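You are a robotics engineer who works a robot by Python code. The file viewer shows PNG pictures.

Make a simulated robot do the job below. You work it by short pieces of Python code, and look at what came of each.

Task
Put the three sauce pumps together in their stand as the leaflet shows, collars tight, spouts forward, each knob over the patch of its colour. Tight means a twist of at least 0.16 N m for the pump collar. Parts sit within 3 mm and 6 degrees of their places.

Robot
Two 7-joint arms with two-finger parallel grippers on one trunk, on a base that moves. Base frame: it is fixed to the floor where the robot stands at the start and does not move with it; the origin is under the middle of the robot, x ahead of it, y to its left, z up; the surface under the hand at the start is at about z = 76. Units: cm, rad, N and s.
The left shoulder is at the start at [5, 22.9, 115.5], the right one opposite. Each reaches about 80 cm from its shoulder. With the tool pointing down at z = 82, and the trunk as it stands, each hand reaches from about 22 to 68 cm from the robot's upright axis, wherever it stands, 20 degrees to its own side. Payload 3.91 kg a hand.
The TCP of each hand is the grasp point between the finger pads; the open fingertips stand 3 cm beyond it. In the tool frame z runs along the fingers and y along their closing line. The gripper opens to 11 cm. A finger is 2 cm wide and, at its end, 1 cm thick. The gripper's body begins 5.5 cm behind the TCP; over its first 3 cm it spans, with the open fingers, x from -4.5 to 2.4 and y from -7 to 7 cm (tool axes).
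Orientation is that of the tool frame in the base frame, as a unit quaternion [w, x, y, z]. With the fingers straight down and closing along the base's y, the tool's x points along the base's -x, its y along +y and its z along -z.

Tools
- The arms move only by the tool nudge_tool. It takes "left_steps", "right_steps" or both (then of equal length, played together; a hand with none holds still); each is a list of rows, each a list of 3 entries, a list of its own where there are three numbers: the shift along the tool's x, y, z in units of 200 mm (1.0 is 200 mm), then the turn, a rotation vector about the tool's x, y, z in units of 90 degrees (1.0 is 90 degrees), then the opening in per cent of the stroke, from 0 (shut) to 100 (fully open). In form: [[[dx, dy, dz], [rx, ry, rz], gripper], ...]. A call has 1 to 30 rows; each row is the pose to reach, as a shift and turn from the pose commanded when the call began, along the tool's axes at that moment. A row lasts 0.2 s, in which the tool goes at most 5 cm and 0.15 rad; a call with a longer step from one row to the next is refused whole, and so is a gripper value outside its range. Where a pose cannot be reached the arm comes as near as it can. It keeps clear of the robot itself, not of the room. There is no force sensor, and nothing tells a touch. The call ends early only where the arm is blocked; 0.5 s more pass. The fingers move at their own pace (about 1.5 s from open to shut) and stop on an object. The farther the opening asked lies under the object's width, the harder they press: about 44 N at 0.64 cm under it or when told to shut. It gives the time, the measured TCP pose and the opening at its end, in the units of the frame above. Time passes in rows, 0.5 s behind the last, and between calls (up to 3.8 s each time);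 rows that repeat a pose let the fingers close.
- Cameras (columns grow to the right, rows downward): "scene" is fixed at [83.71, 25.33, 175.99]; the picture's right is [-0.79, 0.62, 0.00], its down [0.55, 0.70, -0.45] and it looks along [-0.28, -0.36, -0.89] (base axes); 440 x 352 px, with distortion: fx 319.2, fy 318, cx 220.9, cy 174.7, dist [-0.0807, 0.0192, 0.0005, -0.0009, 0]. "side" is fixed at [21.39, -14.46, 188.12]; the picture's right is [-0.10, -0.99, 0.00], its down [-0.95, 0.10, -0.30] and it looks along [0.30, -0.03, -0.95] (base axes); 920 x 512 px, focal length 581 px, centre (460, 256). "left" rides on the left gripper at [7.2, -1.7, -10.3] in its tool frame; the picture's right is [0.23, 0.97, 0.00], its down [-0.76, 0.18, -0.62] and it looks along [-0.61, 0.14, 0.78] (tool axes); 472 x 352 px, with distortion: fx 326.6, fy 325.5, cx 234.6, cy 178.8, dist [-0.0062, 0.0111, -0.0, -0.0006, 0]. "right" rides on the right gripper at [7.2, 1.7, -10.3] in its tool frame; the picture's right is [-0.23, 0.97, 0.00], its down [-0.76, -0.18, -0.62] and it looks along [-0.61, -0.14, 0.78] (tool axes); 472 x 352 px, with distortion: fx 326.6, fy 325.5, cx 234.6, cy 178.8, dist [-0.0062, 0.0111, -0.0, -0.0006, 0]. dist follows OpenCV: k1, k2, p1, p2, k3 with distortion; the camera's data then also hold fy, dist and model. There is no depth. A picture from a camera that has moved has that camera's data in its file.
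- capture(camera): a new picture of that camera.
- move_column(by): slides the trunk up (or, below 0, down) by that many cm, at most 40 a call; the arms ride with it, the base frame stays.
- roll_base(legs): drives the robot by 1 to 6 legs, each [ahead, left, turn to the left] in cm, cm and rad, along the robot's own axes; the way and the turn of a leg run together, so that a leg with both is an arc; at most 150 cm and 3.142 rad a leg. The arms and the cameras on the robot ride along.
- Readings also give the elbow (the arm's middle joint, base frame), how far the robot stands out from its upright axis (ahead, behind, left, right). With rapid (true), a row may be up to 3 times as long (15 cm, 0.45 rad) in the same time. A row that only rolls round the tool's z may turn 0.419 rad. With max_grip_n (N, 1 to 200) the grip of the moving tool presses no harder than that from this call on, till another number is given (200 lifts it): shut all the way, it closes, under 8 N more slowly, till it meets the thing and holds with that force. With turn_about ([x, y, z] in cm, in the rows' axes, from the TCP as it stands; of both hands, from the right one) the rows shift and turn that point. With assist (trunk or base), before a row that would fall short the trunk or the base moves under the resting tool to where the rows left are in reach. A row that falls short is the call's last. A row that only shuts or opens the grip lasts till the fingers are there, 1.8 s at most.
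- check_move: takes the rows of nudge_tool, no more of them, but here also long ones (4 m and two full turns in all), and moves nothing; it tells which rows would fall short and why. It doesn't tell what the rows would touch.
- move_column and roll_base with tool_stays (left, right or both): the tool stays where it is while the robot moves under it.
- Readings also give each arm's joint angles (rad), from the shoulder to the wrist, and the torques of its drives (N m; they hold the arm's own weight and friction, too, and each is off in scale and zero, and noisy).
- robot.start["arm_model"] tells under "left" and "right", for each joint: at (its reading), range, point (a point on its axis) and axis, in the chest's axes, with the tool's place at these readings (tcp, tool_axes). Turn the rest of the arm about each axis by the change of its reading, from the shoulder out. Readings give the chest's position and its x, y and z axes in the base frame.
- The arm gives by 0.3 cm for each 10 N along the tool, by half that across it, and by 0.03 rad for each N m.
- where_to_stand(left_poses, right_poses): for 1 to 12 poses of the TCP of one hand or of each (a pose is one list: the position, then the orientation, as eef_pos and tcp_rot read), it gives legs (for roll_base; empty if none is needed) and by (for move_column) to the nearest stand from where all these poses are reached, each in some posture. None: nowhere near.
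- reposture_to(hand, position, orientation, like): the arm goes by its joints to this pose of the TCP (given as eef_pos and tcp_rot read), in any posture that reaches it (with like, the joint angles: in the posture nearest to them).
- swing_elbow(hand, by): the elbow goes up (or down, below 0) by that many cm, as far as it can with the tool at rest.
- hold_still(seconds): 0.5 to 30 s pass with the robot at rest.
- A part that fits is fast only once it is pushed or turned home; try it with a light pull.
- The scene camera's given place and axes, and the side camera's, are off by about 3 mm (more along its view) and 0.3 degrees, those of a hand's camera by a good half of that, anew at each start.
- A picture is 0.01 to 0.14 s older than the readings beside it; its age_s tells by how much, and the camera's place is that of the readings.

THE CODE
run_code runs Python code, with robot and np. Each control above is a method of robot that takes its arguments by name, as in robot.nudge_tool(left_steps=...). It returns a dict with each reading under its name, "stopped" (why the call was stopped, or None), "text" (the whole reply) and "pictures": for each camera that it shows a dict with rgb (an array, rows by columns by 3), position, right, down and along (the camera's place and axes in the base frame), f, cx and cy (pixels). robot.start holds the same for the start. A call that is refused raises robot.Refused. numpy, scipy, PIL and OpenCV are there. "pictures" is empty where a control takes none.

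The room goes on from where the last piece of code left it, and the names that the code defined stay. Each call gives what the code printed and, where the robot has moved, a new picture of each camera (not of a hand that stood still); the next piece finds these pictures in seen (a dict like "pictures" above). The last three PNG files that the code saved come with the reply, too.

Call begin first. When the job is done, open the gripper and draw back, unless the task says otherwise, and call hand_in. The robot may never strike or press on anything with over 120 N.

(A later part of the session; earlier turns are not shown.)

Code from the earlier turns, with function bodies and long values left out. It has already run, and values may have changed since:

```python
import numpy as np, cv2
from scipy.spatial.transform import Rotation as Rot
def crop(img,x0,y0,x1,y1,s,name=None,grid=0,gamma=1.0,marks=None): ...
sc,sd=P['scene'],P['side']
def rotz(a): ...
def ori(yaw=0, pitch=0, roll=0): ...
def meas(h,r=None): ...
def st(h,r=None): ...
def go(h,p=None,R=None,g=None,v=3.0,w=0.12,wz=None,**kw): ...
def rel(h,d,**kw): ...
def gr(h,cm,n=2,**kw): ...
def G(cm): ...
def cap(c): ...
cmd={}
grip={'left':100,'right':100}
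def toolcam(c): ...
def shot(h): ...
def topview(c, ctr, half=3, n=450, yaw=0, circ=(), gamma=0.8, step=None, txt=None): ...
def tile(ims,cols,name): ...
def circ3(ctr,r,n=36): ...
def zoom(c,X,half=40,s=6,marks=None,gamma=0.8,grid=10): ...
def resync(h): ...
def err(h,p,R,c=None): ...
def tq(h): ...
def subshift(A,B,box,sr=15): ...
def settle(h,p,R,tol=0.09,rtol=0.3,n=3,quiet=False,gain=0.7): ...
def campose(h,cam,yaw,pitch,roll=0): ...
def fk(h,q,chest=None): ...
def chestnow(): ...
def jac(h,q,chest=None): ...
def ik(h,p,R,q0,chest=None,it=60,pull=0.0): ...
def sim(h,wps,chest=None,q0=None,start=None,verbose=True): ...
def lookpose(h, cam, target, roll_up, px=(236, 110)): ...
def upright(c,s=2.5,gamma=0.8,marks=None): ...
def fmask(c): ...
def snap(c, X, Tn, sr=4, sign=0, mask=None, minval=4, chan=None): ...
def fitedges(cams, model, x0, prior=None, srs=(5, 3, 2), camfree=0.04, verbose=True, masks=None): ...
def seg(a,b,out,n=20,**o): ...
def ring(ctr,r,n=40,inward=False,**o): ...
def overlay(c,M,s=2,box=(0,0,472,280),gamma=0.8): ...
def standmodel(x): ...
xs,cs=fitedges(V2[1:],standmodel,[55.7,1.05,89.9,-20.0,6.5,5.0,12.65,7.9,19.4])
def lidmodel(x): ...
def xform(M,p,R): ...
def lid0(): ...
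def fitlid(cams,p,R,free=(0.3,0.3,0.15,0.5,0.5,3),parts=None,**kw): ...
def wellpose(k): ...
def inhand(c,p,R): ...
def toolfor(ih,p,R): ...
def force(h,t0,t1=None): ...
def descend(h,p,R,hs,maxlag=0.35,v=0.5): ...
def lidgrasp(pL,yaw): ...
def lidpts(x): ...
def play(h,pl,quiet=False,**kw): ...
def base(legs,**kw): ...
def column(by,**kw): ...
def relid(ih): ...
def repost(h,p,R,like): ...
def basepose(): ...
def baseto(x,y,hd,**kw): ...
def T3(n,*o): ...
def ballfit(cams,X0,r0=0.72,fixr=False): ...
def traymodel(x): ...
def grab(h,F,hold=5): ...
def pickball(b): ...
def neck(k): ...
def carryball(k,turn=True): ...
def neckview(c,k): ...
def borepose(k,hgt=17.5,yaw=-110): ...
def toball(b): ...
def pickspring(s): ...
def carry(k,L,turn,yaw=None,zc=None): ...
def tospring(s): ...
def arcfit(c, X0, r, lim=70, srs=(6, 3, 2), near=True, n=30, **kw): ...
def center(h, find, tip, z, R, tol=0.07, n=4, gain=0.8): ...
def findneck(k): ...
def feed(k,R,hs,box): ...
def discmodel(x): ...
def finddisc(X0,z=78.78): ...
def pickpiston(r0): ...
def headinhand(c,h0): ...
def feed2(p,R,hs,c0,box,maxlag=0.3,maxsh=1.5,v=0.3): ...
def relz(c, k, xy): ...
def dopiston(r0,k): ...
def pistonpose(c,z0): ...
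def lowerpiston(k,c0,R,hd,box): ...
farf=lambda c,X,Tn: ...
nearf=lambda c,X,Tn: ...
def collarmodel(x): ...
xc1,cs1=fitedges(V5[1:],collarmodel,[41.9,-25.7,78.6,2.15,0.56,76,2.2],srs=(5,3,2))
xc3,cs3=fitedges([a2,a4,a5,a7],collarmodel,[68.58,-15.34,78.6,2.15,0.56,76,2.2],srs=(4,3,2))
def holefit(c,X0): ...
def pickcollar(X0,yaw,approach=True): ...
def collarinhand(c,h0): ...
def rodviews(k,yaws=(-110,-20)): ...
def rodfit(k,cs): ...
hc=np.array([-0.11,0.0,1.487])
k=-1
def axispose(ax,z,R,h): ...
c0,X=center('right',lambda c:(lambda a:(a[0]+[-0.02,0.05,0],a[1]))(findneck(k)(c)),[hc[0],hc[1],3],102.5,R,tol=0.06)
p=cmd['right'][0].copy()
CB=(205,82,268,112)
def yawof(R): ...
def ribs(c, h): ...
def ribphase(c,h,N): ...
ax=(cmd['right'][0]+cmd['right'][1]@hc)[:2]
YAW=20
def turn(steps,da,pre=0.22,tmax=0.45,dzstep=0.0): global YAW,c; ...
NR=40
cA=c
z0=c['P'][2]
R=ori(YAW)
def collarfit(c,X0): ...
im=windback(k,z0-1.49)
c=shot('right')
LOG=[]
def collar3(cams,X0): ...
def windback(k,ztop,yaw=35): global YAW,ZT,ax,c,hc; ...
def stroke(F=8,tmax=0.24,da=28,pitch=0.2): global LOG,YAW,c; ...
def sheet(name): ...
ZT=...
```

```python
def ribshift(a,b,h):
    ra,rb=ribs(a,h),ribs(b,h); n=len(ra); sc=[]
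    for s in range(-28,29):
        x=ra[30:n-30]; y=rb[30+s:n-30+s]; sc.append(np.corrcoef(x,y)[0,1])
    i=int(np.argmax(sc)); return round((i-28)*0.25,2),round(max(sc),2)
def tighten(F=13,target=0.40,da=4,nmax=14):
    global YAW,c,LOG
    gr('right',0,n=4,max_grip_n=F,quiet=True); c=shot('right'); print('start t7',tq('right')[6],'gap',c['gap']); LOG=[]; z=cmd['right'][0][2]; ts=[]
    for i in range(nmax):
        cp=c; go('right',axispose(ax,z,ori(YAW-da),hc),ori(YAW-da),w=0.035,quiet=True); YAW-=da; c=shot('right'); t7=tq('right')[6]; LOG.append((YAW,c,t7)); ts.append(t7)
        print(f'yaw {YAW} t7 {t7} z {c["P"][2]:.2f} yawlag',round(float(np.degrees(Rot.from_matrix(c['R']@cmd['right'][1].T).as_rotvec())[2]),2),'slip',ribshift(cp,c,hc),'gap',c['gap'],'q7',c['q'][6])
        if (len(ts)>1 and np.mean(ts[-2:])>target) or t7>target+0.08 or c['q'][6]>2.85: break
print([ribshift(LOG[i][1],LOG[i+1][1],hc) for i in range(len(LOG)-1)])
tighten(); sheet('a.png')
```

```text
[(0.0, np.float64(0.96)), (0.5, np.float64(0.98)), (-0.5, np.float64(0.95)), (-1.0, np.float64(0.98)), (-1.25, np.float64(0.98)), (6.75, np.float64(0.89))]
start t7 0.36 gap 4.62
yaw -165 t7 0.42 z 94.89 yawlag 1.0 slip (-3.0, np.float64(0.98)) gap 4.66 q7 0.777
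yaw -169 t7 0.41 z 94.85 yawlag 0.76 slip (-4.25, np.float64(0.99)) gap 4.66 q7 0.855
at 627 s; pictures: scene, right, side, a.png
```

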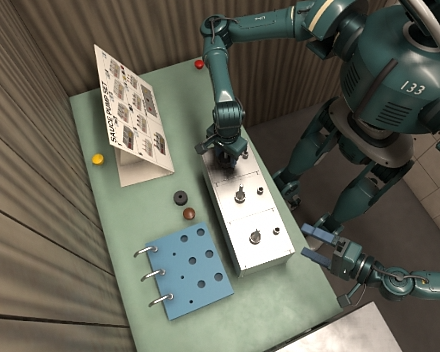

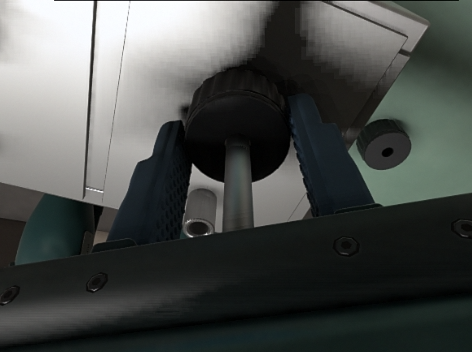

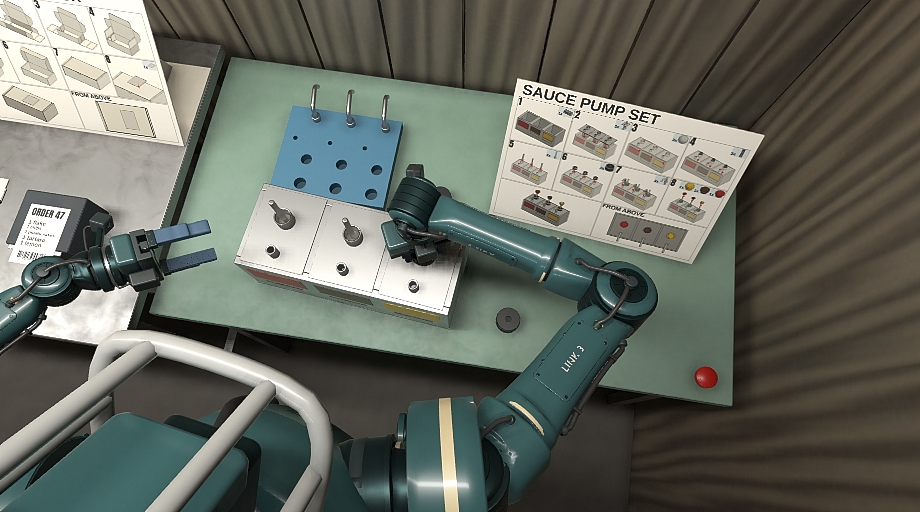

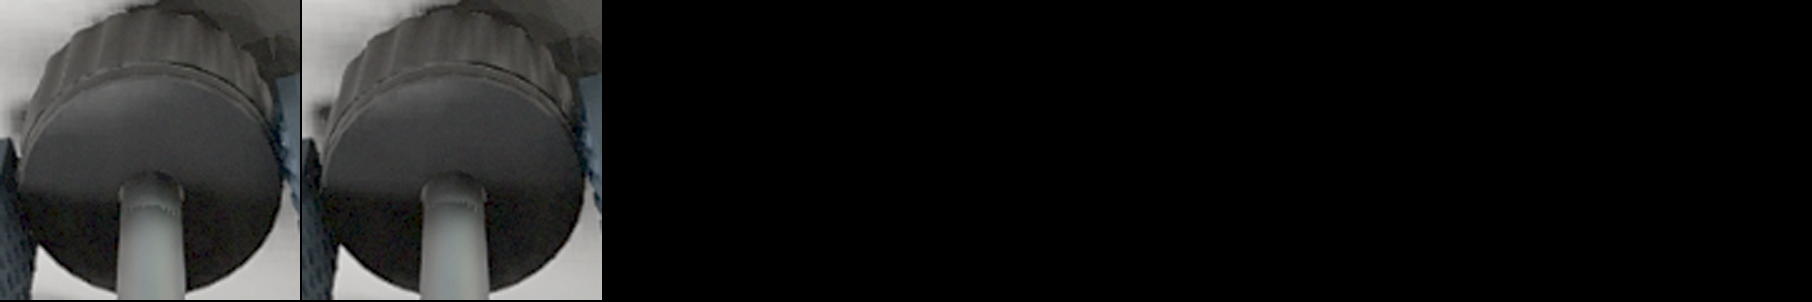

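```python
def finishcollar(k):
    global YAW
    gr('right',5.8,n=3,quiet=True); p=np.array([ax[0],ax[1],95.6]); go('right',p,ori(YAW),quiet=True); cams=[]; t=[]
    y0=YAW
    for y in ([y0+60,y0+180] if y0<-150 else [y0-100])+[]:
        n=int(np.ceil(abs(y-YAW)/15)); play('right',[(p,ori(YAW+(y-YAW)*(j+1)/n),grip['right']) for j in range(n)],quiet=True); YAW=y; cams.append(shot('right'))
    for i in range(6):
        YAW-=8; go('right',p,ori(YAW),w=0.07,quiet=True); t.append(tq('right')[6])
    cams.append(shot('right'))
    X=collar3(cams,collarfit(cams[-1],np.array([ax[0],ax[1],93.5]))[0]); print('COLLAR',X.round(2),'no-load t7',t,np.mean(t).round(2))
    go('right',[ax[0],ax[1],107],None,v=2,quiet=True); return X
XC={-1:finishcollar(-1)}
go('right',[46,-26,107],ori(-15),g=G(5.9),quiet=True); cl=shot('left')
column(-6)
hc,cc0,ims=pickcollar(xc1,-15); hc,im0=collarinhand(cc0,hc+[-0.08,0,0]); st('right')
tile(ims+[im0,zoom(cl,neck(-1)+[0,0,1],half=30,s=8)],4,'a.png')
```

```text
COLLAR [ 52.7  -11.43  93.46] no-load t7 [0.06, 0.0, 0.05, -0.01, 0.13, 0.08] 0.05
column [12.1, 8.41, 117.26] None
settle 2 err [0.01 0.14 0.02] [ 0.37 -0.19  0.03]
  centre 0 off [-0.   -0.07 -0.02] fit 0.18 rot [-0.4  0.2 -0. ]
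  centre 0 off [-0.25 -0.15  0.05] fit 0.22 rot [-0.3  0.2 -0. ]
  centre 1 off [-0.02  0.    0.14] fit 0.2 rot [-0.4  0.2 -0. ]
gap 4.47
collar in hand [-0.128 -0.013  1.406  2.163]
collar in hand [-0.129 -0.019  1.406  2.161]
collar in hand [-0.126 -0.019  1.406  2.165]
right t 651.0 p [ 41.93 -26.04  80.51] err [ 0.21  0.14 -0.02] rerr [ 0.3 -0.2  0.2] gap 4.47 q [1.011, 1.389, -1.623, 2.138, -2.009, 1.122, -2.044]
at 651 s; pictures: scene, right, left, side
```

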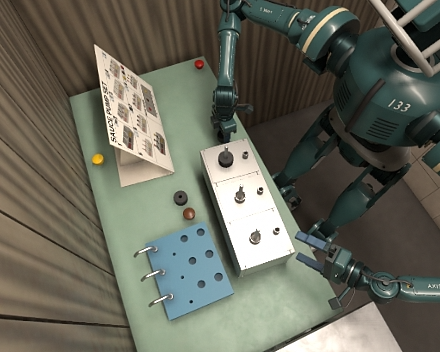

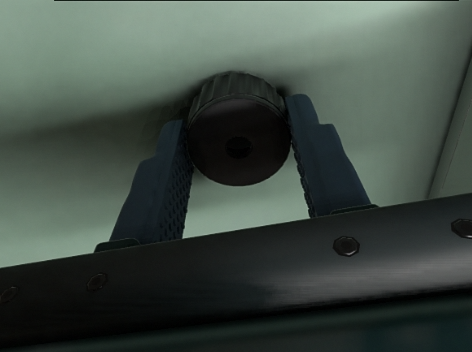

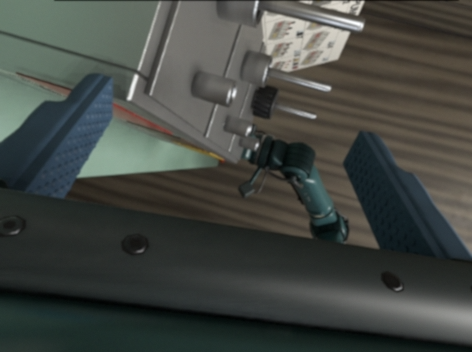

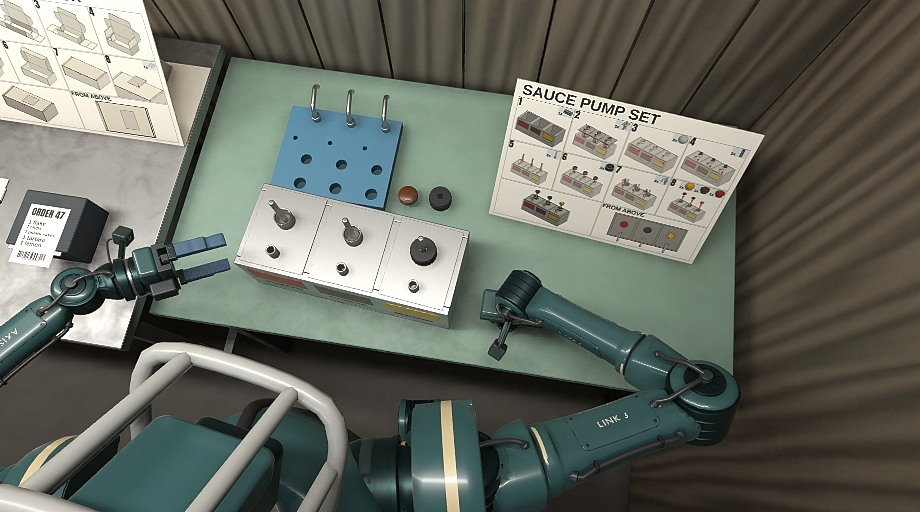

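```python
st('left'); pL,RL=meas('left')
Rz=rotz(xs[3])
for loc in ([1,-6.5,3],[-1,-6.5,3],[1,-7.2,0],[-1,-7.2,0],[0,-7,-5.5]):
    X=pL+RL@np.array(loc); print(((X-xs[:3])@Rz).round(2),end=' ')
print('stand half sizes',xs[7:9])
rel('left',[0,4,8])
s1=cap('side')
print('stand shift px',subshift(sd,s1,(228,235,275,290),sr=5),subshift(sd,s1,(425,300,462,335),sr=5),subshift(sd,s1,(270,105,310,135),sr=5))
tile(ims+[im0],3,'a.png')
```

```text
left t 651.0 p [54.29 24.09 95.87] err [ 0.    0.   -0.04] rerr [-0.   0.1 -0.1] gap 11.0 q [0.794, 1.248, -1.204, 1.99, -0.548, 0.489, -0.03] 
[-7.36 21.26 -1.06] [-8.96 20.07 -1.19] [-9.2  23.71 -0.84] [-10.8   22.53  -0.97] [-13.19  27.22   0.91] stand half sizes [ 7.823 19.557]
left t 652.0 p [ 54.17  27.98 104.24] err [-0.12 -0.11  0.33] rerr [ 0.1  0.1 -0.1] gap 11.0 q [0.925, 1.412, -1.121, 2.051, -0.518, 0.63, 0.143] 
stand shift px [4.987 0.772] [ 1.42  15.387] [-0.207  3.06 ]
at 652 s; pictures: scene, left, side, a.png
```

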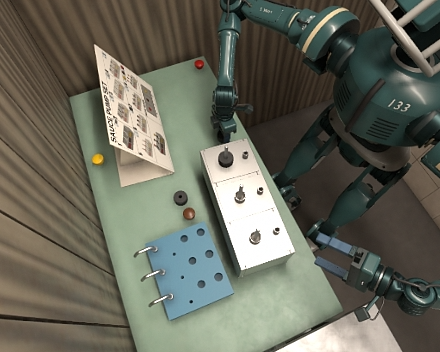

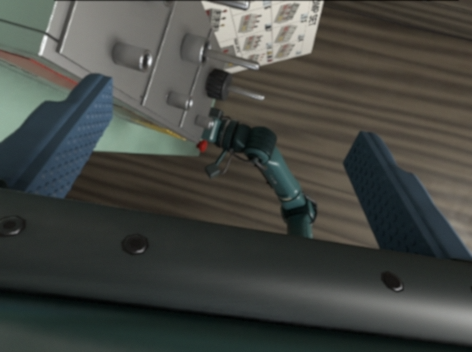

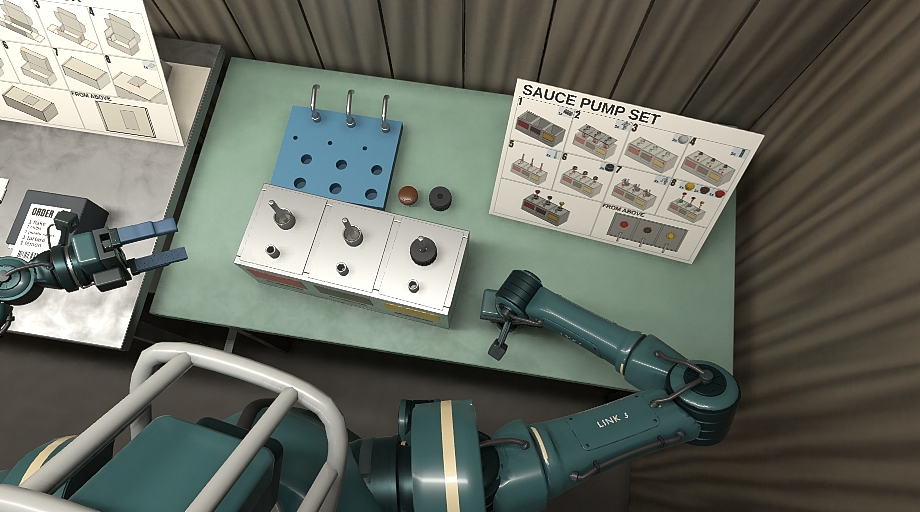

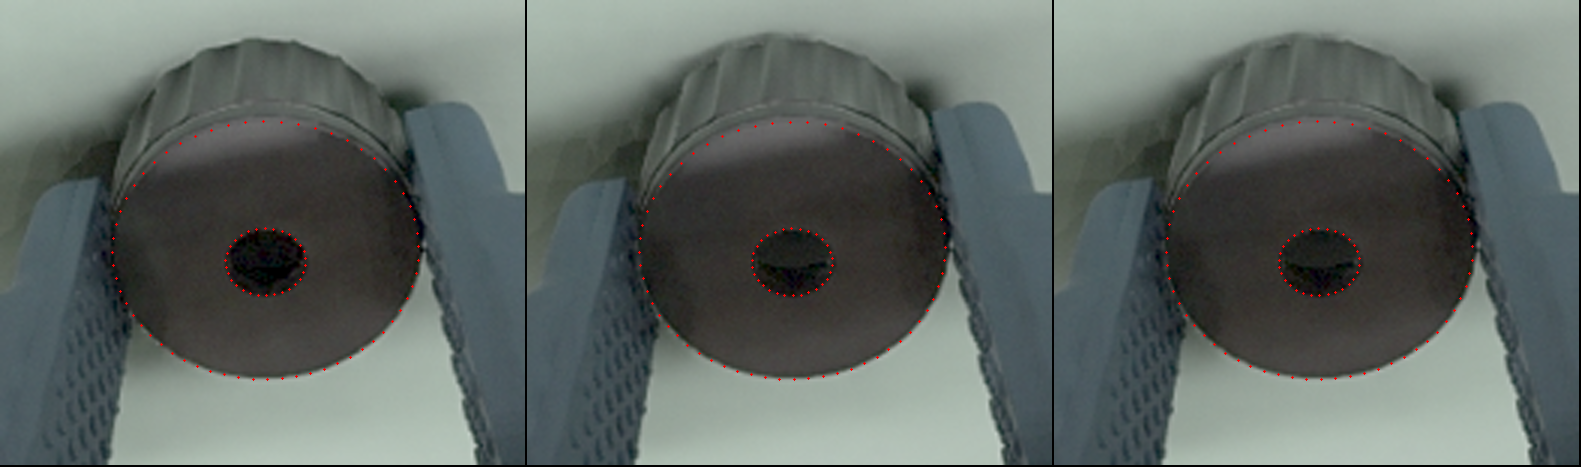

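```python
tile([crop(x,222,172,302,292,4,grid=10) for x in (sd,s1)]+[crop(x,410,215,490,335,4,grid=10) for x in (sd,s1)],4,'b.png')
go('right',[43,-27,98],None,v=3,quiet=True); column(5)
go('right',[47,-24,108.5],None,v=3,quiet=True)
k=0; RV=rodviews(k); hc2,im1=collarinhand(RV[-1],hc)
def rodfit(k,cs):
    n=neck(k); return [topview(c,[n[0],n[1],99.35],half=1.5,n=450,yaw=0,circ=(0.335,0.5),step=0.5) for c in cs]
tile([im1]+rodfit(k,RV),3,'a.png')
```

```text
column [11.9, 8.4, 122.18] None
right t 661.5 p [ 58.96  -0.02 108.28] err [0.08 0.13 0.06] rerr [ 0.  0. -0.] gap 4.47 q [1.552, 0.435, -1.377, 1.616, -1.58, 1.761, -1.627] 
collar in hand [-0.082  0.072  1.405  2.181]
at 661 s; pictures: scene, right, left, side, b.png, a.png
```

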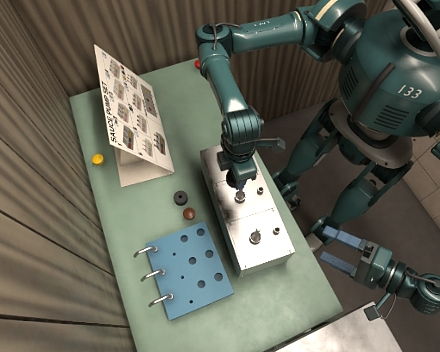

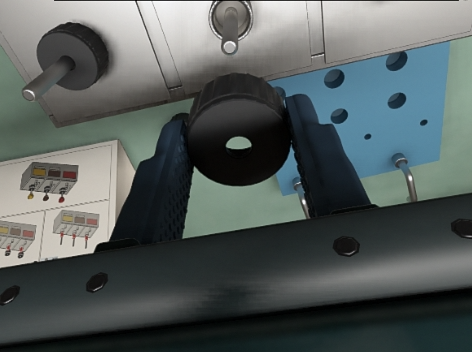

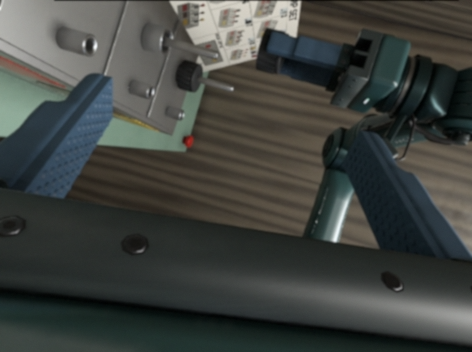

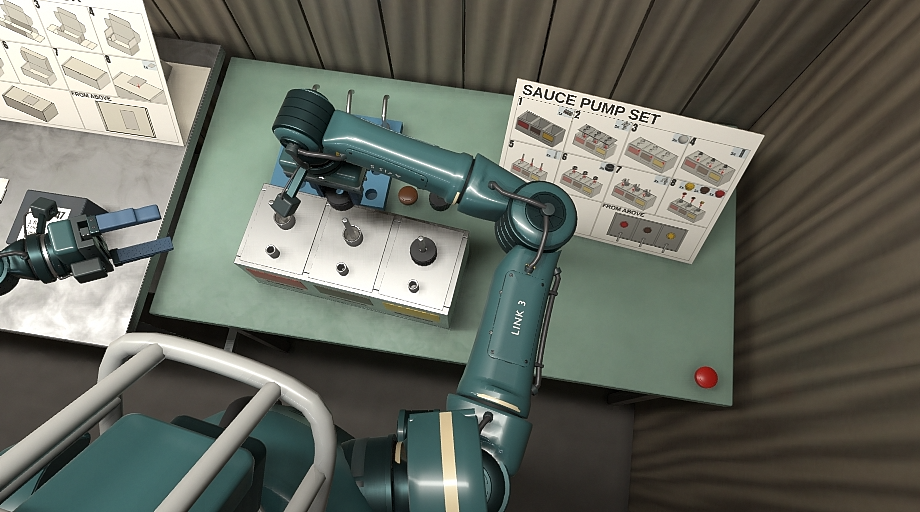

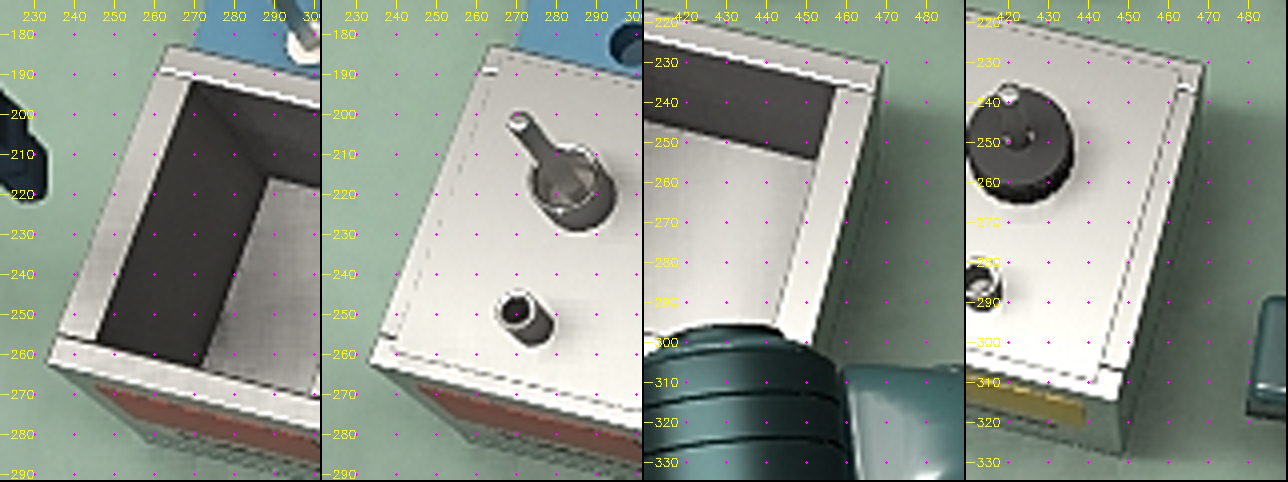

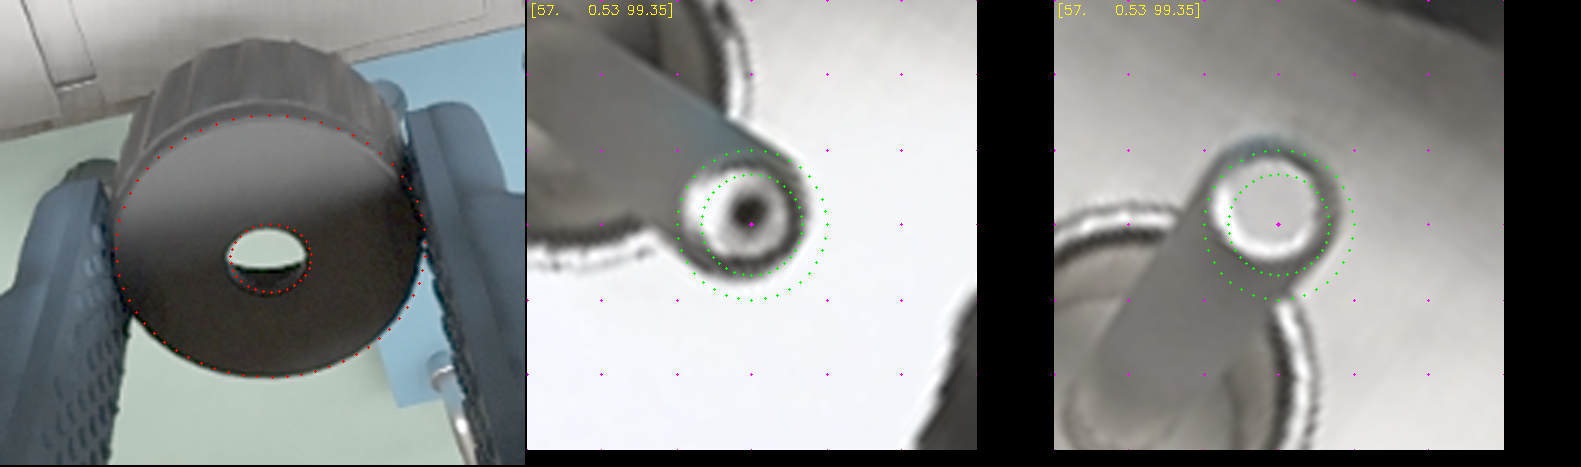

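```python
def seatcollar(k,ro,yaw=35):
    global p,c0,c,R,YAW,ax
    R=ori(yaw); YAW=yaw; n=neck(k)
    go('right',axispose(n,106,R,hc),R,quiet=True)
    go('right',axispose(n,102.6,R,hc),R,v=1,quiet=True); settle('right',axispose(n,102.6,R,hc),R,n=2)
    c0,X=center('right',lambda c:(lambda a:(a[0]+0.5*np.r_[ro,0],a[1]))(findneck(k)(c)),[hc[0],hc[1],3],102.5,R,tol=0.06); st('right')
    p=cmd['right'][0].copy(); p[2]=hc[2]-1.487
    cs=feed2(p,R,[101.6,101.2,100.8,100.3,99.0,97.9],c0,CB,maxlag=0.33,maxsh=2.0); c=cs[-1]
    if len(cs)<6: return False
    X,q=arcfit(c,[n[0],n[1],90.19],1.6,lim=40,srs=(4,2)); e=X-(c['P']+c['R']@hc); print('neck off',e.round(2),round(q,2))
    if q<0.4 and np.hypot(*e[:2])<0.4: p[:2]+=0.7*e[:2]
    cs=feed2(p,R,[97.0,96.6,96.2,95.8,95.5,95.3],c0,CB,maxlag=0.22,maxsh=2.0); c=cs[-1]
    ax=(cmd['right'][0]+cmd['right'][1]@hc)[:2]; print('collar top',c['P'][2]-hc[2],'(first: 94.08)')
    return True
ok=seatcollar(0,[0.11,0.04])
tile([zoom(x,x['P']+x['R']@[0,0,4],half=85,s=3,gamma=0.5) for x in (c0,c)],2,'a.png')
```

```text
settle 0 err [-0.04  0.06 -0.05] [-0.13 -0.2  -0.19]
  centre 0 off [ 0.2   0.13 -0.05] fit 0.04 rot [0.1 0.2 0.2]
  centre 1 off [ 0.08 -0.03 -0.05] fit 0.07 rot [0.  0.2 0.2]
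  centre 2 off [ 0.08 -0.02 -0.06] fit 0.06 rot [0.  0.2 0.2]
  centre 3 off [ 0.03  0.04 -0.16] fit 0.08 rot [0.  0.2 0.2]
right t 665.9 p [ 57.12   0.54 102.58] err [-0.06 -0.    0.06] rerr [-0.  -0.3 -0.2] gap 4.47 q [1.459, 0.454, -1.438, 1.705, -1.662, 1.667, -2.524] 
+101.60 z 101.50 err [-0.13  0.08 -0.02] F [-0.2 -0.1  1.1] shift [-0.  0.] gap 4.47
+101.20 z 101.16 err [-0.22  0.02  0.04] F [-0.3 -0.   0.8] shift [-0.  0.] gap 4.47
+100.80 z 100.82 err [-0.    0.06  0.1 ] F [-0.  -0.5  1.1] shift [0. 0.] gap 4.47
+100.30 z 100.30 err [0.06 0.09 0.08] F [-0.9 -0.7  1.8] shift [0. 0.] gap 4.47
+99.00 z 98.92 err [-0.08  0.13  0.  ] F [-0.5 -0.4  1. ] shift [0.1 0. ] gap 4.47
+97.90 z 97.90 err [0.02 0.15 0.08] F [ 0.1 -0.6  1.6] shift [0.2 0.1] gap 4.47
neck off [-0.31 -0.21 -6.3 ] 9.0
+97.00 z 96.92 err [-0.19  0.18  0.  ] F [ 0.3 -0.6  0.8] shift [0.2 0.1] gap 4.47
+96.60 z 96.55 err [-0.12  0.12  0.03] F [-2.5 -1.3  0.7] shift [0.2 0.1] gap 4.47
+96.20 z 96.18 err [-0.03  0.1   0.06] F [-3.2 -1.2  1.7] shift [0.2 0.1] gap 4.47
+95.80 z 95.69 err [-0.08  0.04 -0.03] F [-1.8 -1.5  0.1] shift [-0.1  0.9] gap 4.47
+95.50 z 95.68 err [-0.08  0.05  0.26] F [-1.8 -2.1  3.5] shift [-0.   0.9] gap 4.48
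collar top 94.27085368218715 (first: 94.08)
at 675 s; pictures: scene, right, side, a.png
```

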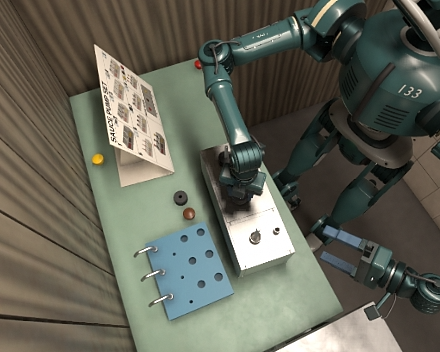

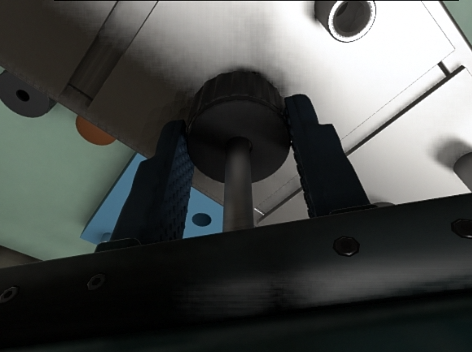

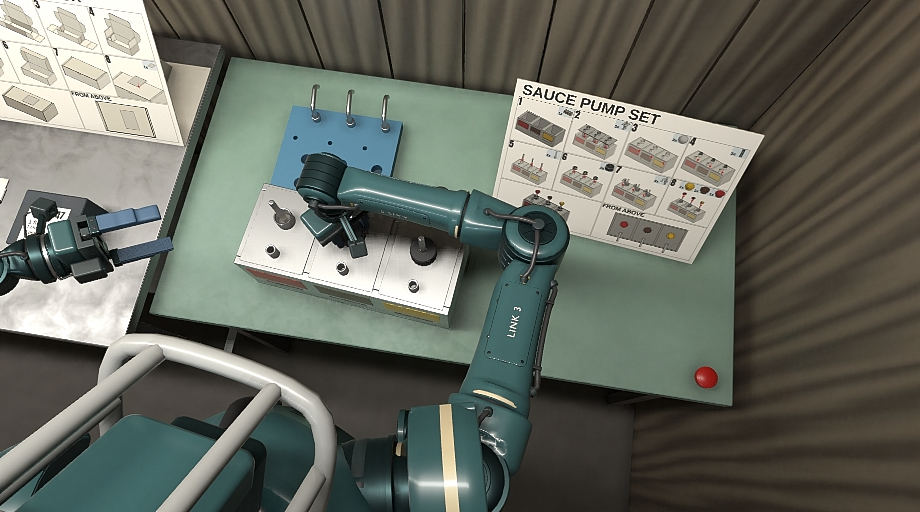

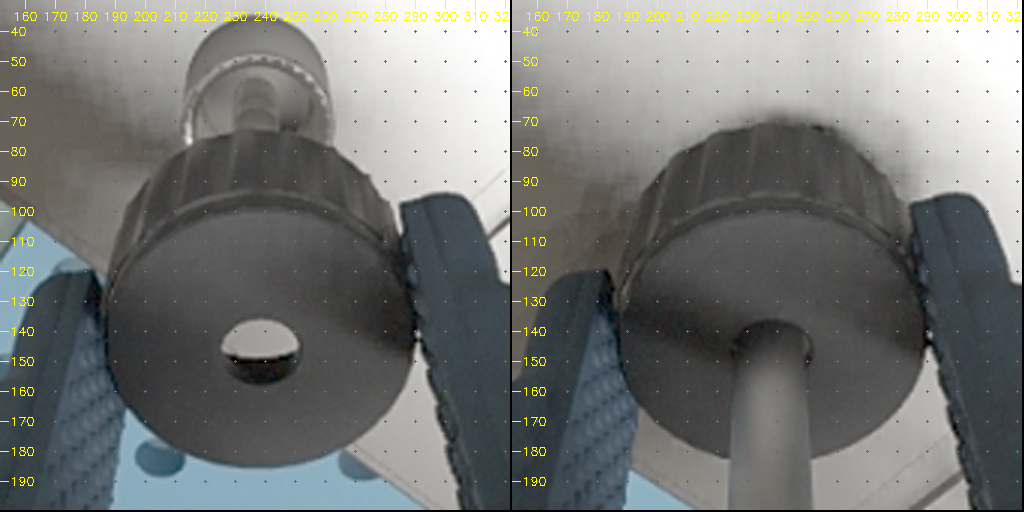

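```python
go('right',p+[-0.1,-0.08,95.8],R,v=0.2,quiet=True); gr('right',5.8,n=4); c1=shot('right')
ax=neck(0)[:2]+[0.05,0.03]; pp=np.r_[ax,95.7]; cams=[]
for y in (-85,-205):
    n=int(np.ceil(abs(y-YAW)/15)); play('right',[(pp,ori(YAW+(y-YAW)*(j+1)/n),grip['right']) for j in range(n)],quiet=True); YAW=y; cams.append(shot('right'))
cams=[c1]+cams
X=collar3(cams,np.r_[ax,94.1]); print(X); cl=shot('left')
tile([zoom(x,X,half=70,s=3.3,gamma=0.5,marks=np.vstack([circ3(X,2.2),circ3(X-[0,0,2.52],2.3)])) for x in cams]+[zoom(cl,X,half=30,s=7.7,gamma=0.6)],4,'a.png')
```

```text
right t 677.4 p [57.13  0.63 95.69] err [ 0.05  0.17 -0.03] rerr [-0.1 -0.  -0.2] gap 5.87 q [1.353, 0.45, -1.513, 1.676, -1.77, 1.555, -2.541] 
[57.086  0.647 94.084]
at 682 s; pictures: scene, right, side, a.png
```

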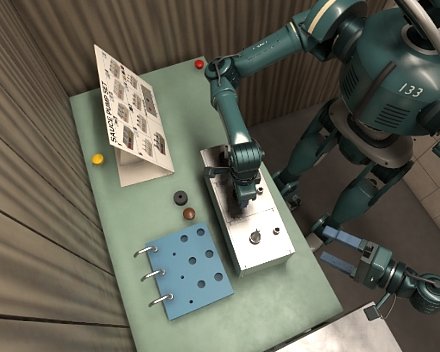

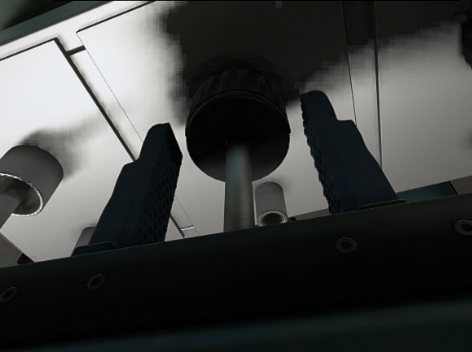

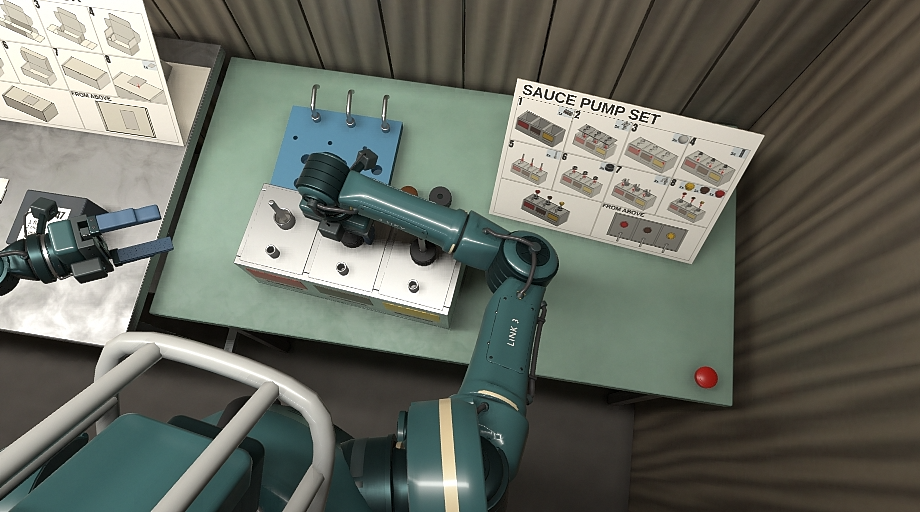

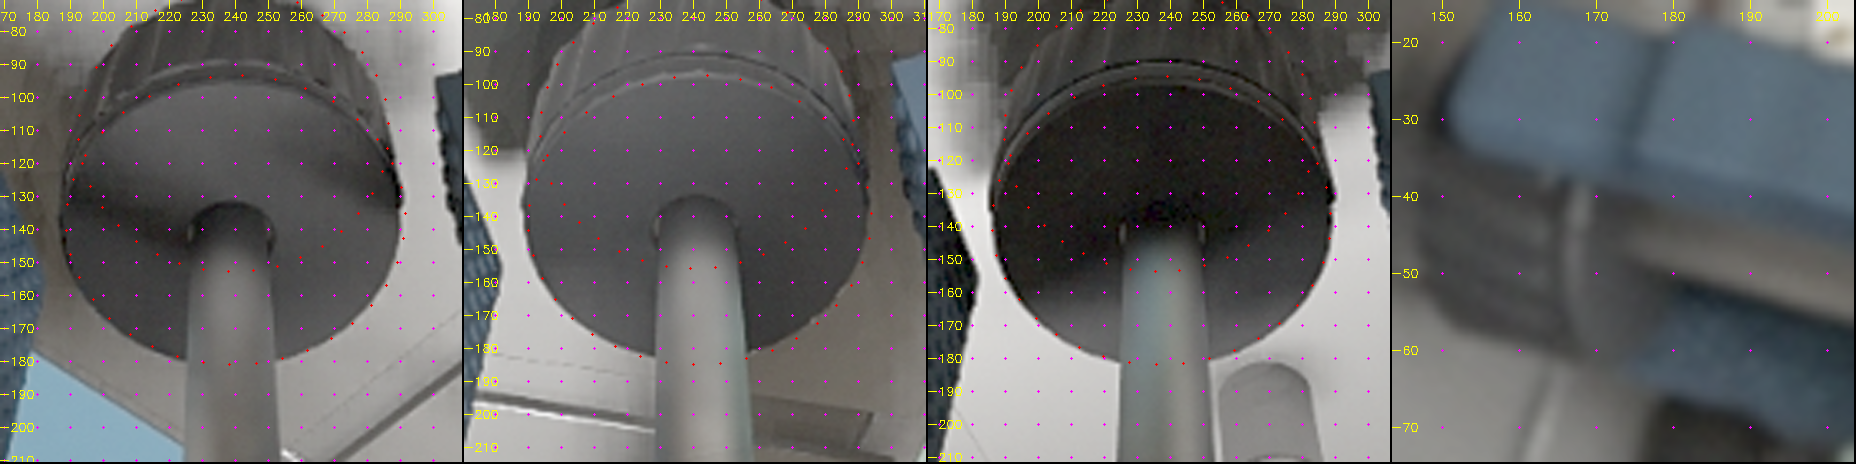

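```python
ax=X[:2].copy(); YAW0=45
im=windback(0,94.08,yaw=YAW0)
grab('right',13); c=shot('right'); LOG=[]
go('right',cmd['right'][0]-[0,0,0.2],None,v=0.2,quiet=True); c=shot('right')
turn(11,28,pre=0.2,tmax=0.25); sheet('a.png')
go('right',[ax[0],ax[1],c['P'][2]],None,v=0.2,quiet=True)
im=windback(0,93.95,yaw=YAW0)
```

```text
COLLAR [57.09  0.65 94.08]
  off [ 0.06  0.03 -0.09]
gap 4.58
yaw 17 z 95.63 err [-0.02  0.06  0.16] rot [-0.  -0.  -0.1] t7 0.07 q7 -2.229 gap 4.58 rib [-2.4  2.7] t [12.65, 0.2, 8.54]
yaw -11 z 95.64 err [-0.07  0.05  0.21] rot [-0.1 -0.1  0.1] t7 0.06 q7 -1.744 gap 4.58 rib [-2.8  1.8] t [11.87, -0.03, 8.19]
yaw -39 z 95.62 err [-0.01  0.12  0.18] rot [-0.5 -0.2 -0.1] t7 0.07 q7 -1.253 gap 4.58 rib [-2.6  1.8] t [11.09, -0.98, 7.75]
yaw -67 z 95.63 err [-0.05  0.13  0.21] rot [-0.4  0.2 -0.1] t7 0.07 q7 -0.775 gap 4.58 rib [-2.6  1.4] t [11.7, 0.06, 7.8]
yaw -95 z 95.64 err [-0.    0.18  0.21] rot [ 0. -0. -0.] t7 0.1 q7 -0.293 gap 4.58 rib [-2.8  1.3] t [12.76, 0.41, 8.33]
yaw -123 z 95.58 err [-0.03  0.07  0.14] rot [ 0.1  0.3 -0.3] t7 0.11 q7 0.185 gap 4.57 rib [-2.3  1.7] t [11.51, 0.92, 7.4]
yaw -151 z 95.54 err [0.   0.14 0.16] rot [ 0.   0.  -0.2] t7 0.06 q7 0.668 gap 4.57 rib [-2.8  1.8] t [11.7, -0.29, 7.29]
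yaw -179 z 95.55 err [-0.01  0.1   0.21] rot [ 0.   0.  -0.4] t7 0.06 q7 1.147 gap 4.57 rib [-2.8  3. ] t [10.94, -1.12, 6.92]
yaw -207 z 95.46 err [0.06 0.1  0.12] rot [-0.2  0.  -0.1] t7 0.08 q7 1.618 gap 4.57 rib [-3.3  3.6] t [11.85, -1.3, 7.7]
yaw -235 z 95.48 err [-0.02  0.01  0.22] rot [-0.  -0.4 -0.3] t7 0.09 q7 2.096 gap 4.56 rib [-3.7  3.1] t [10.42, -1.04, 5.84]
yaw -263 z 95.48 err [-0.07  0.09  0.2 ] rot [-0.  -0.  -0.2] t7 0.09 q7 2.576 gap 4.56 rib [-3.8  3.7] t [10.77, -0.17, 5.57]
COLLAR [56.96  0.7  93.93]
  off [-0.04  0.06 -0.02]
at 710 s; pictures: scene, right, side, a.png
```

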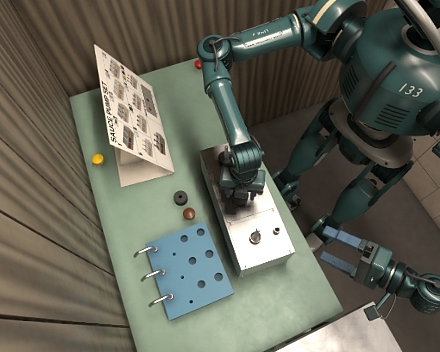

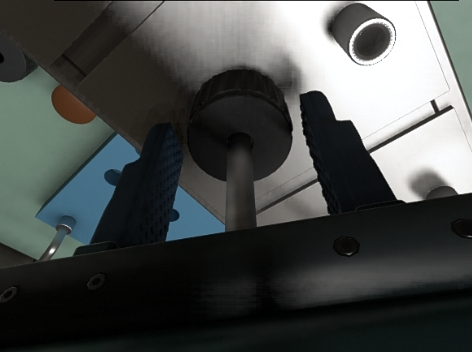

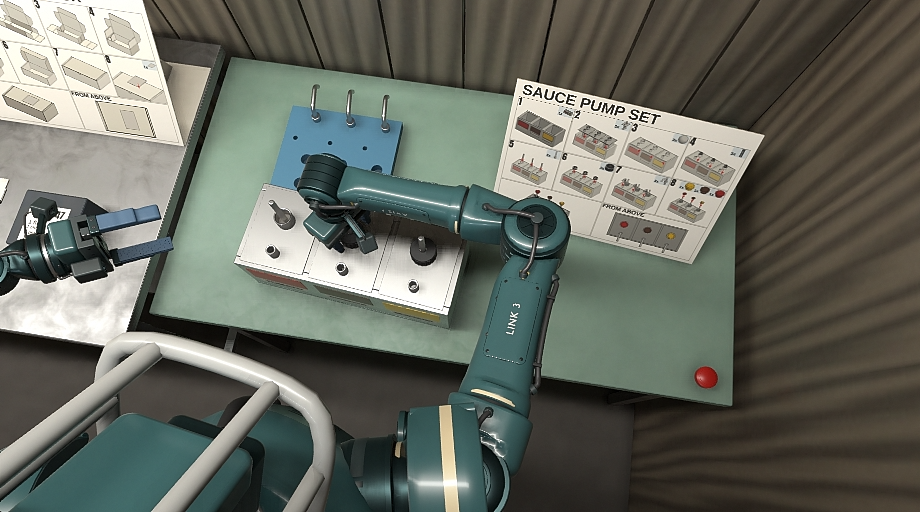

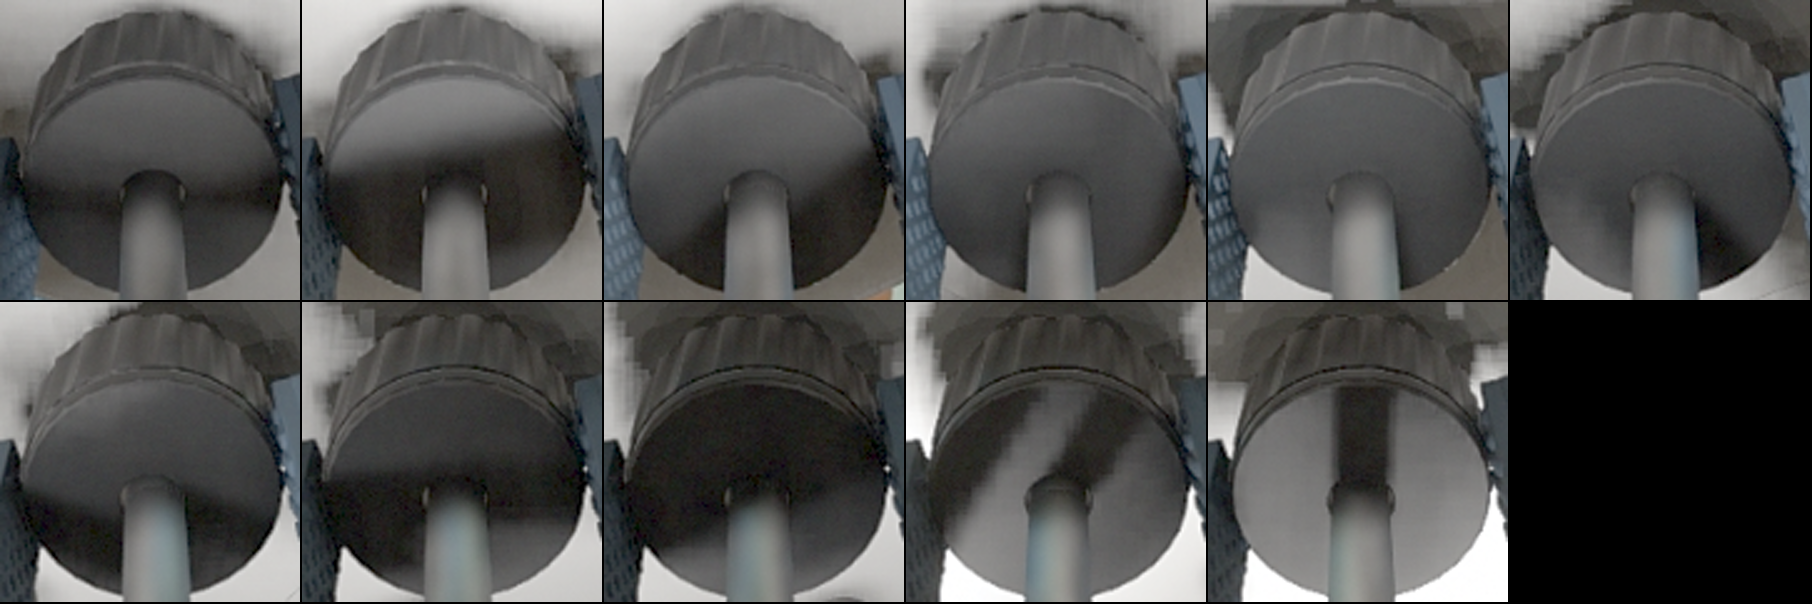

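```python
def rundown(k,n=4):
    global ZT
    for i in range(n):
        hit=stroke()
        if hit: return True
        windback(k,ZT-0.16,yaw=YAW0)
    return False
hit=rundown(0); print(hit,YAW); sheet('a.png')
```

```text
gap 4.63
  t7 [0.05, 0.11, 0.07, 0.07, 0.09, 0.12, 0.08, 0.09, 0.09, 0.06, 0.09]
  z [95.46, 95.43, 95.44, 95.39, 95.4, 95.32, 95.36, 95.36, 95.31, 95.33, 95.28] cmd 95.25
  rib [-4.1, -3.7, -3.6, -3.2, -2.5, -3.6, -3.0, -2.9, -3.4, -2.7, -1.6]
COLLAR [57.    0.64 93.74]
  off [0.02 0.04 0.03]
gap 4.65
  t7 [0.13, 0.08, 0.11, 0.12, 0.09, 0.07, 0.13, 0.06, 0.13, 0.12, 0.13]
  z [95.18, 95.17, 95.08, 95.19, 95.16, 95.09, 95.13, 95.07, 95.07, 95.03, 95.05] cmd 95.07
  rib [-4.0, -4.2, -4.3, 4.0, 4.1, 4.3, 4.1, 4.3, 4.1, 4.0, 4.0]
COLLAR [56.96  0.63 93.59]
  off [0.   0.02 0.1 ]
gap 4.52
  t7 [0.12, 0.09, 0.05, 0.12, 0.21, 0.34]
  z [95.03, 95.01, 94.98, 95.0, 95.06, 95.05] cmd 95.06
  rib [-1.8, -1.4, -1.3, -0.9, -0.6, 0.5]
True -123
at 766 s; pictures: scene, right, side, a.png
```

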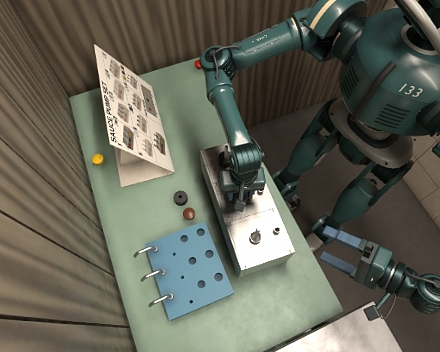

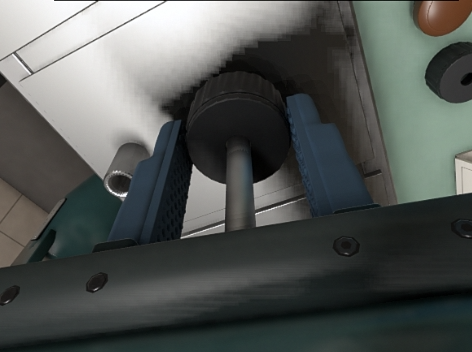

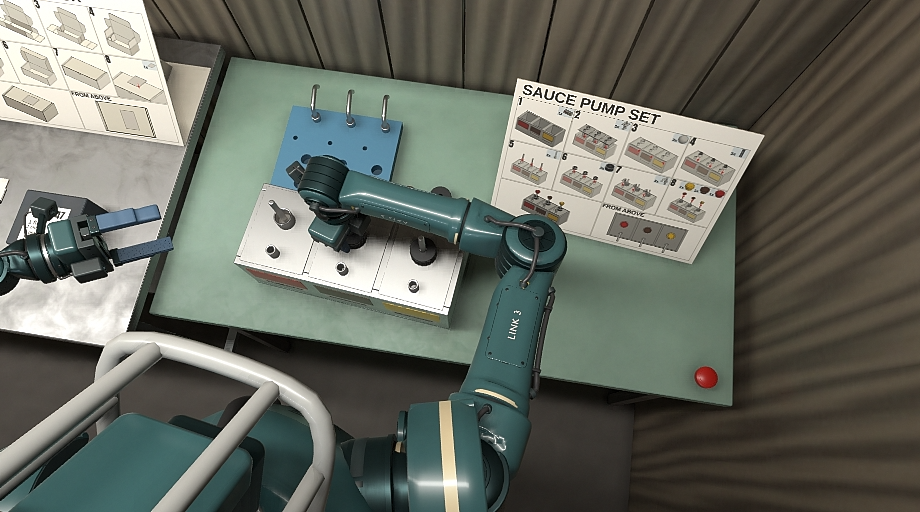

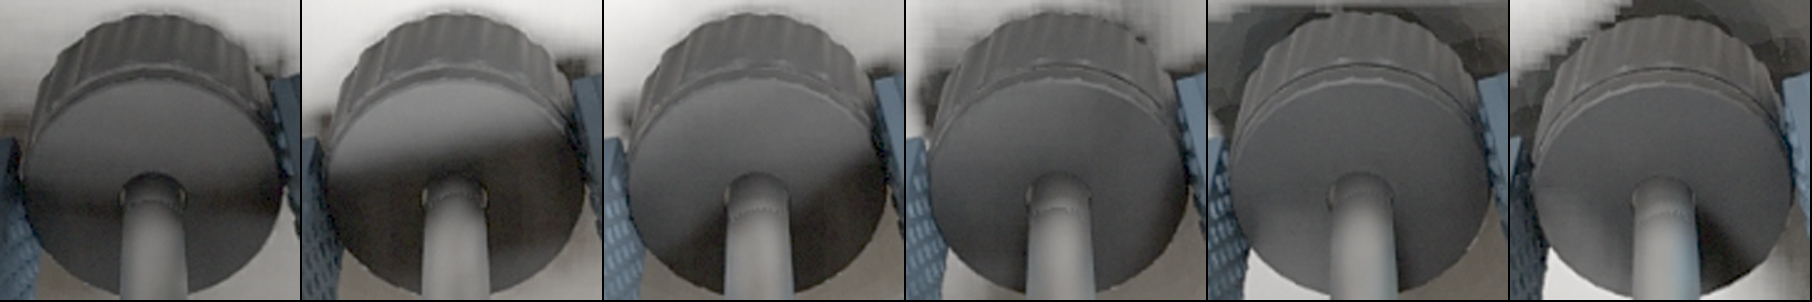

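```python
print([ribshift(LOG[i][1],LOG[i+1][1],hc) for i in range(len(LOG)-1)])
tighten(F=13,target=0.40,nmax=6)
XC[0]=finishcollar(0)
```

```text
[(0.25, np.float64(0.97)), (0.0, np.float64(0.99)), (0.5, np.float64(0.96)), (0.25, np.float64(0.95)), (-7.0, np.float64(0.79))]
start t7 0.33 gap 4.58
yaw -127 t7 0.51 z 94.97 yawlag 0.84 slip (-4.5, np.float64(0.86)) gap 4.65 q7 0.244
COLLAR [57.08  0.55 93.58] no-load t7 [0.07, -0.04, 0.1, 0.07, 0.04, 0.1] 0.06
at 777 s; pictures: scene, right, side
```

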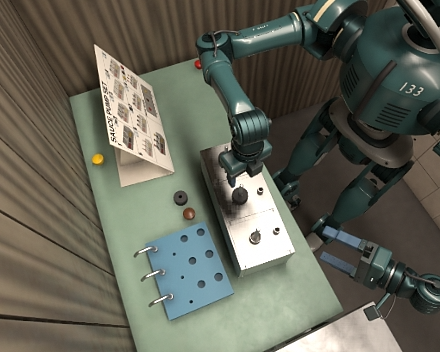

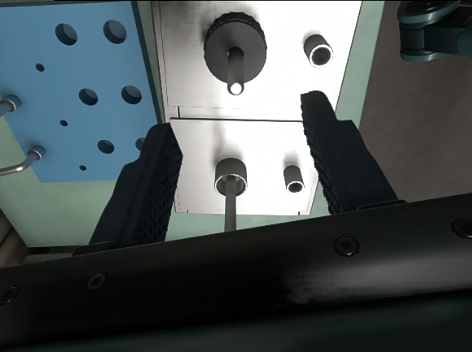

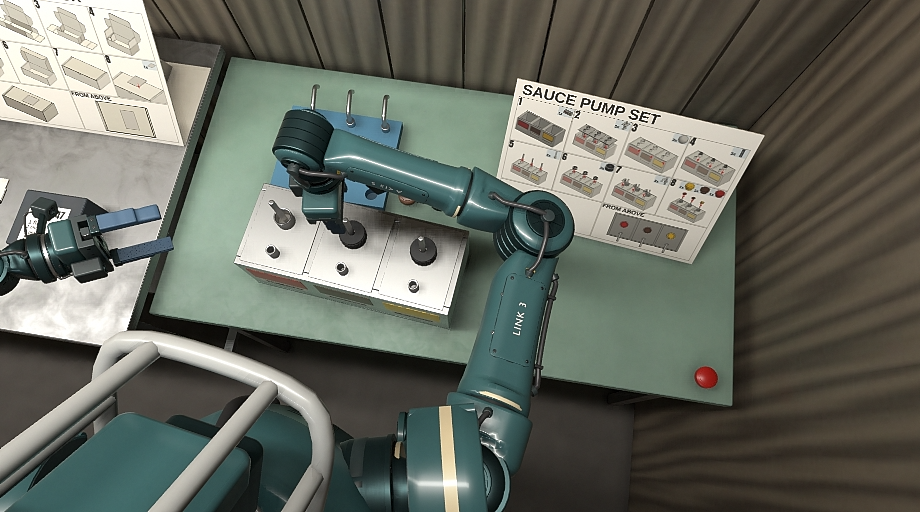

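```python
rel('left',[-3,9,3])
go('right',[62,-4,107],ori(-190),quiet=True); go('right',[68.6,-15.4,106],ori(-107),g=G(5.9),quiet=True)
column(-6)
sim('right',[([68.64,-15.37,80],ori(-107))])
hc,cc0,ims=pickcollar(xc3,-107); hc,im0=collarinhand(cc0,hc+[-0.08,0,0]); st('right')
tile(ims+[im0],3,'a.png')
```

```text
left t 778.4 p [ 51.06  36.76 111.88] err [-0.04 -0.03 -0.2 ] rerr [-0.1  0.1  0.1] gap 11.0 q [0.878, 1.667, -1.091, 1.984, -0.241, 0.881, -0.106] 
column [12.01, 8.38, 116.86] None
q [ 1.21  0.51 -1.51  1.04 -1.79  1.31 -0.74] worst 0.0 elbow [ 42.8 -28.4 107.1] wrist [ 68.6 -15.4  99. ]
settle 2 err [ 0.03 -0.01  0.01] [-0.05  0.08  0.11]
  centre 0 off [-0.05  0.08 -0.01] fit 0.09 rot [ 0.  -0.1 -0.1]
  centre 0 off [-0.08  0.07  0.01] fit 0.18 rot [ 0.1 -0.1 -0.1]
  centre 1 off [ 0.   -0.03  0.01] fit 0.12 rot [ 0.  -0.1 -0.1]
gap 4.62
collar in hand [-0.075 -0.037  1.423  2.204]
collar in hand [-0.077 -0.033  1.423  2.202]
collar in hand [-0.077 -0.034  1.423  2.202]
right t 794.3 p [ 68.55 -15.23  80.35] err [-0.03  0.09 -0.17] rerr [-0.1  0.1  0.2] gap 4.62 q [1.215, 0.511, -1.503, 1.044, -1.789, 1.325, -0.74]
at 794 s; pictures: scene, right, left, side, a.png
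```

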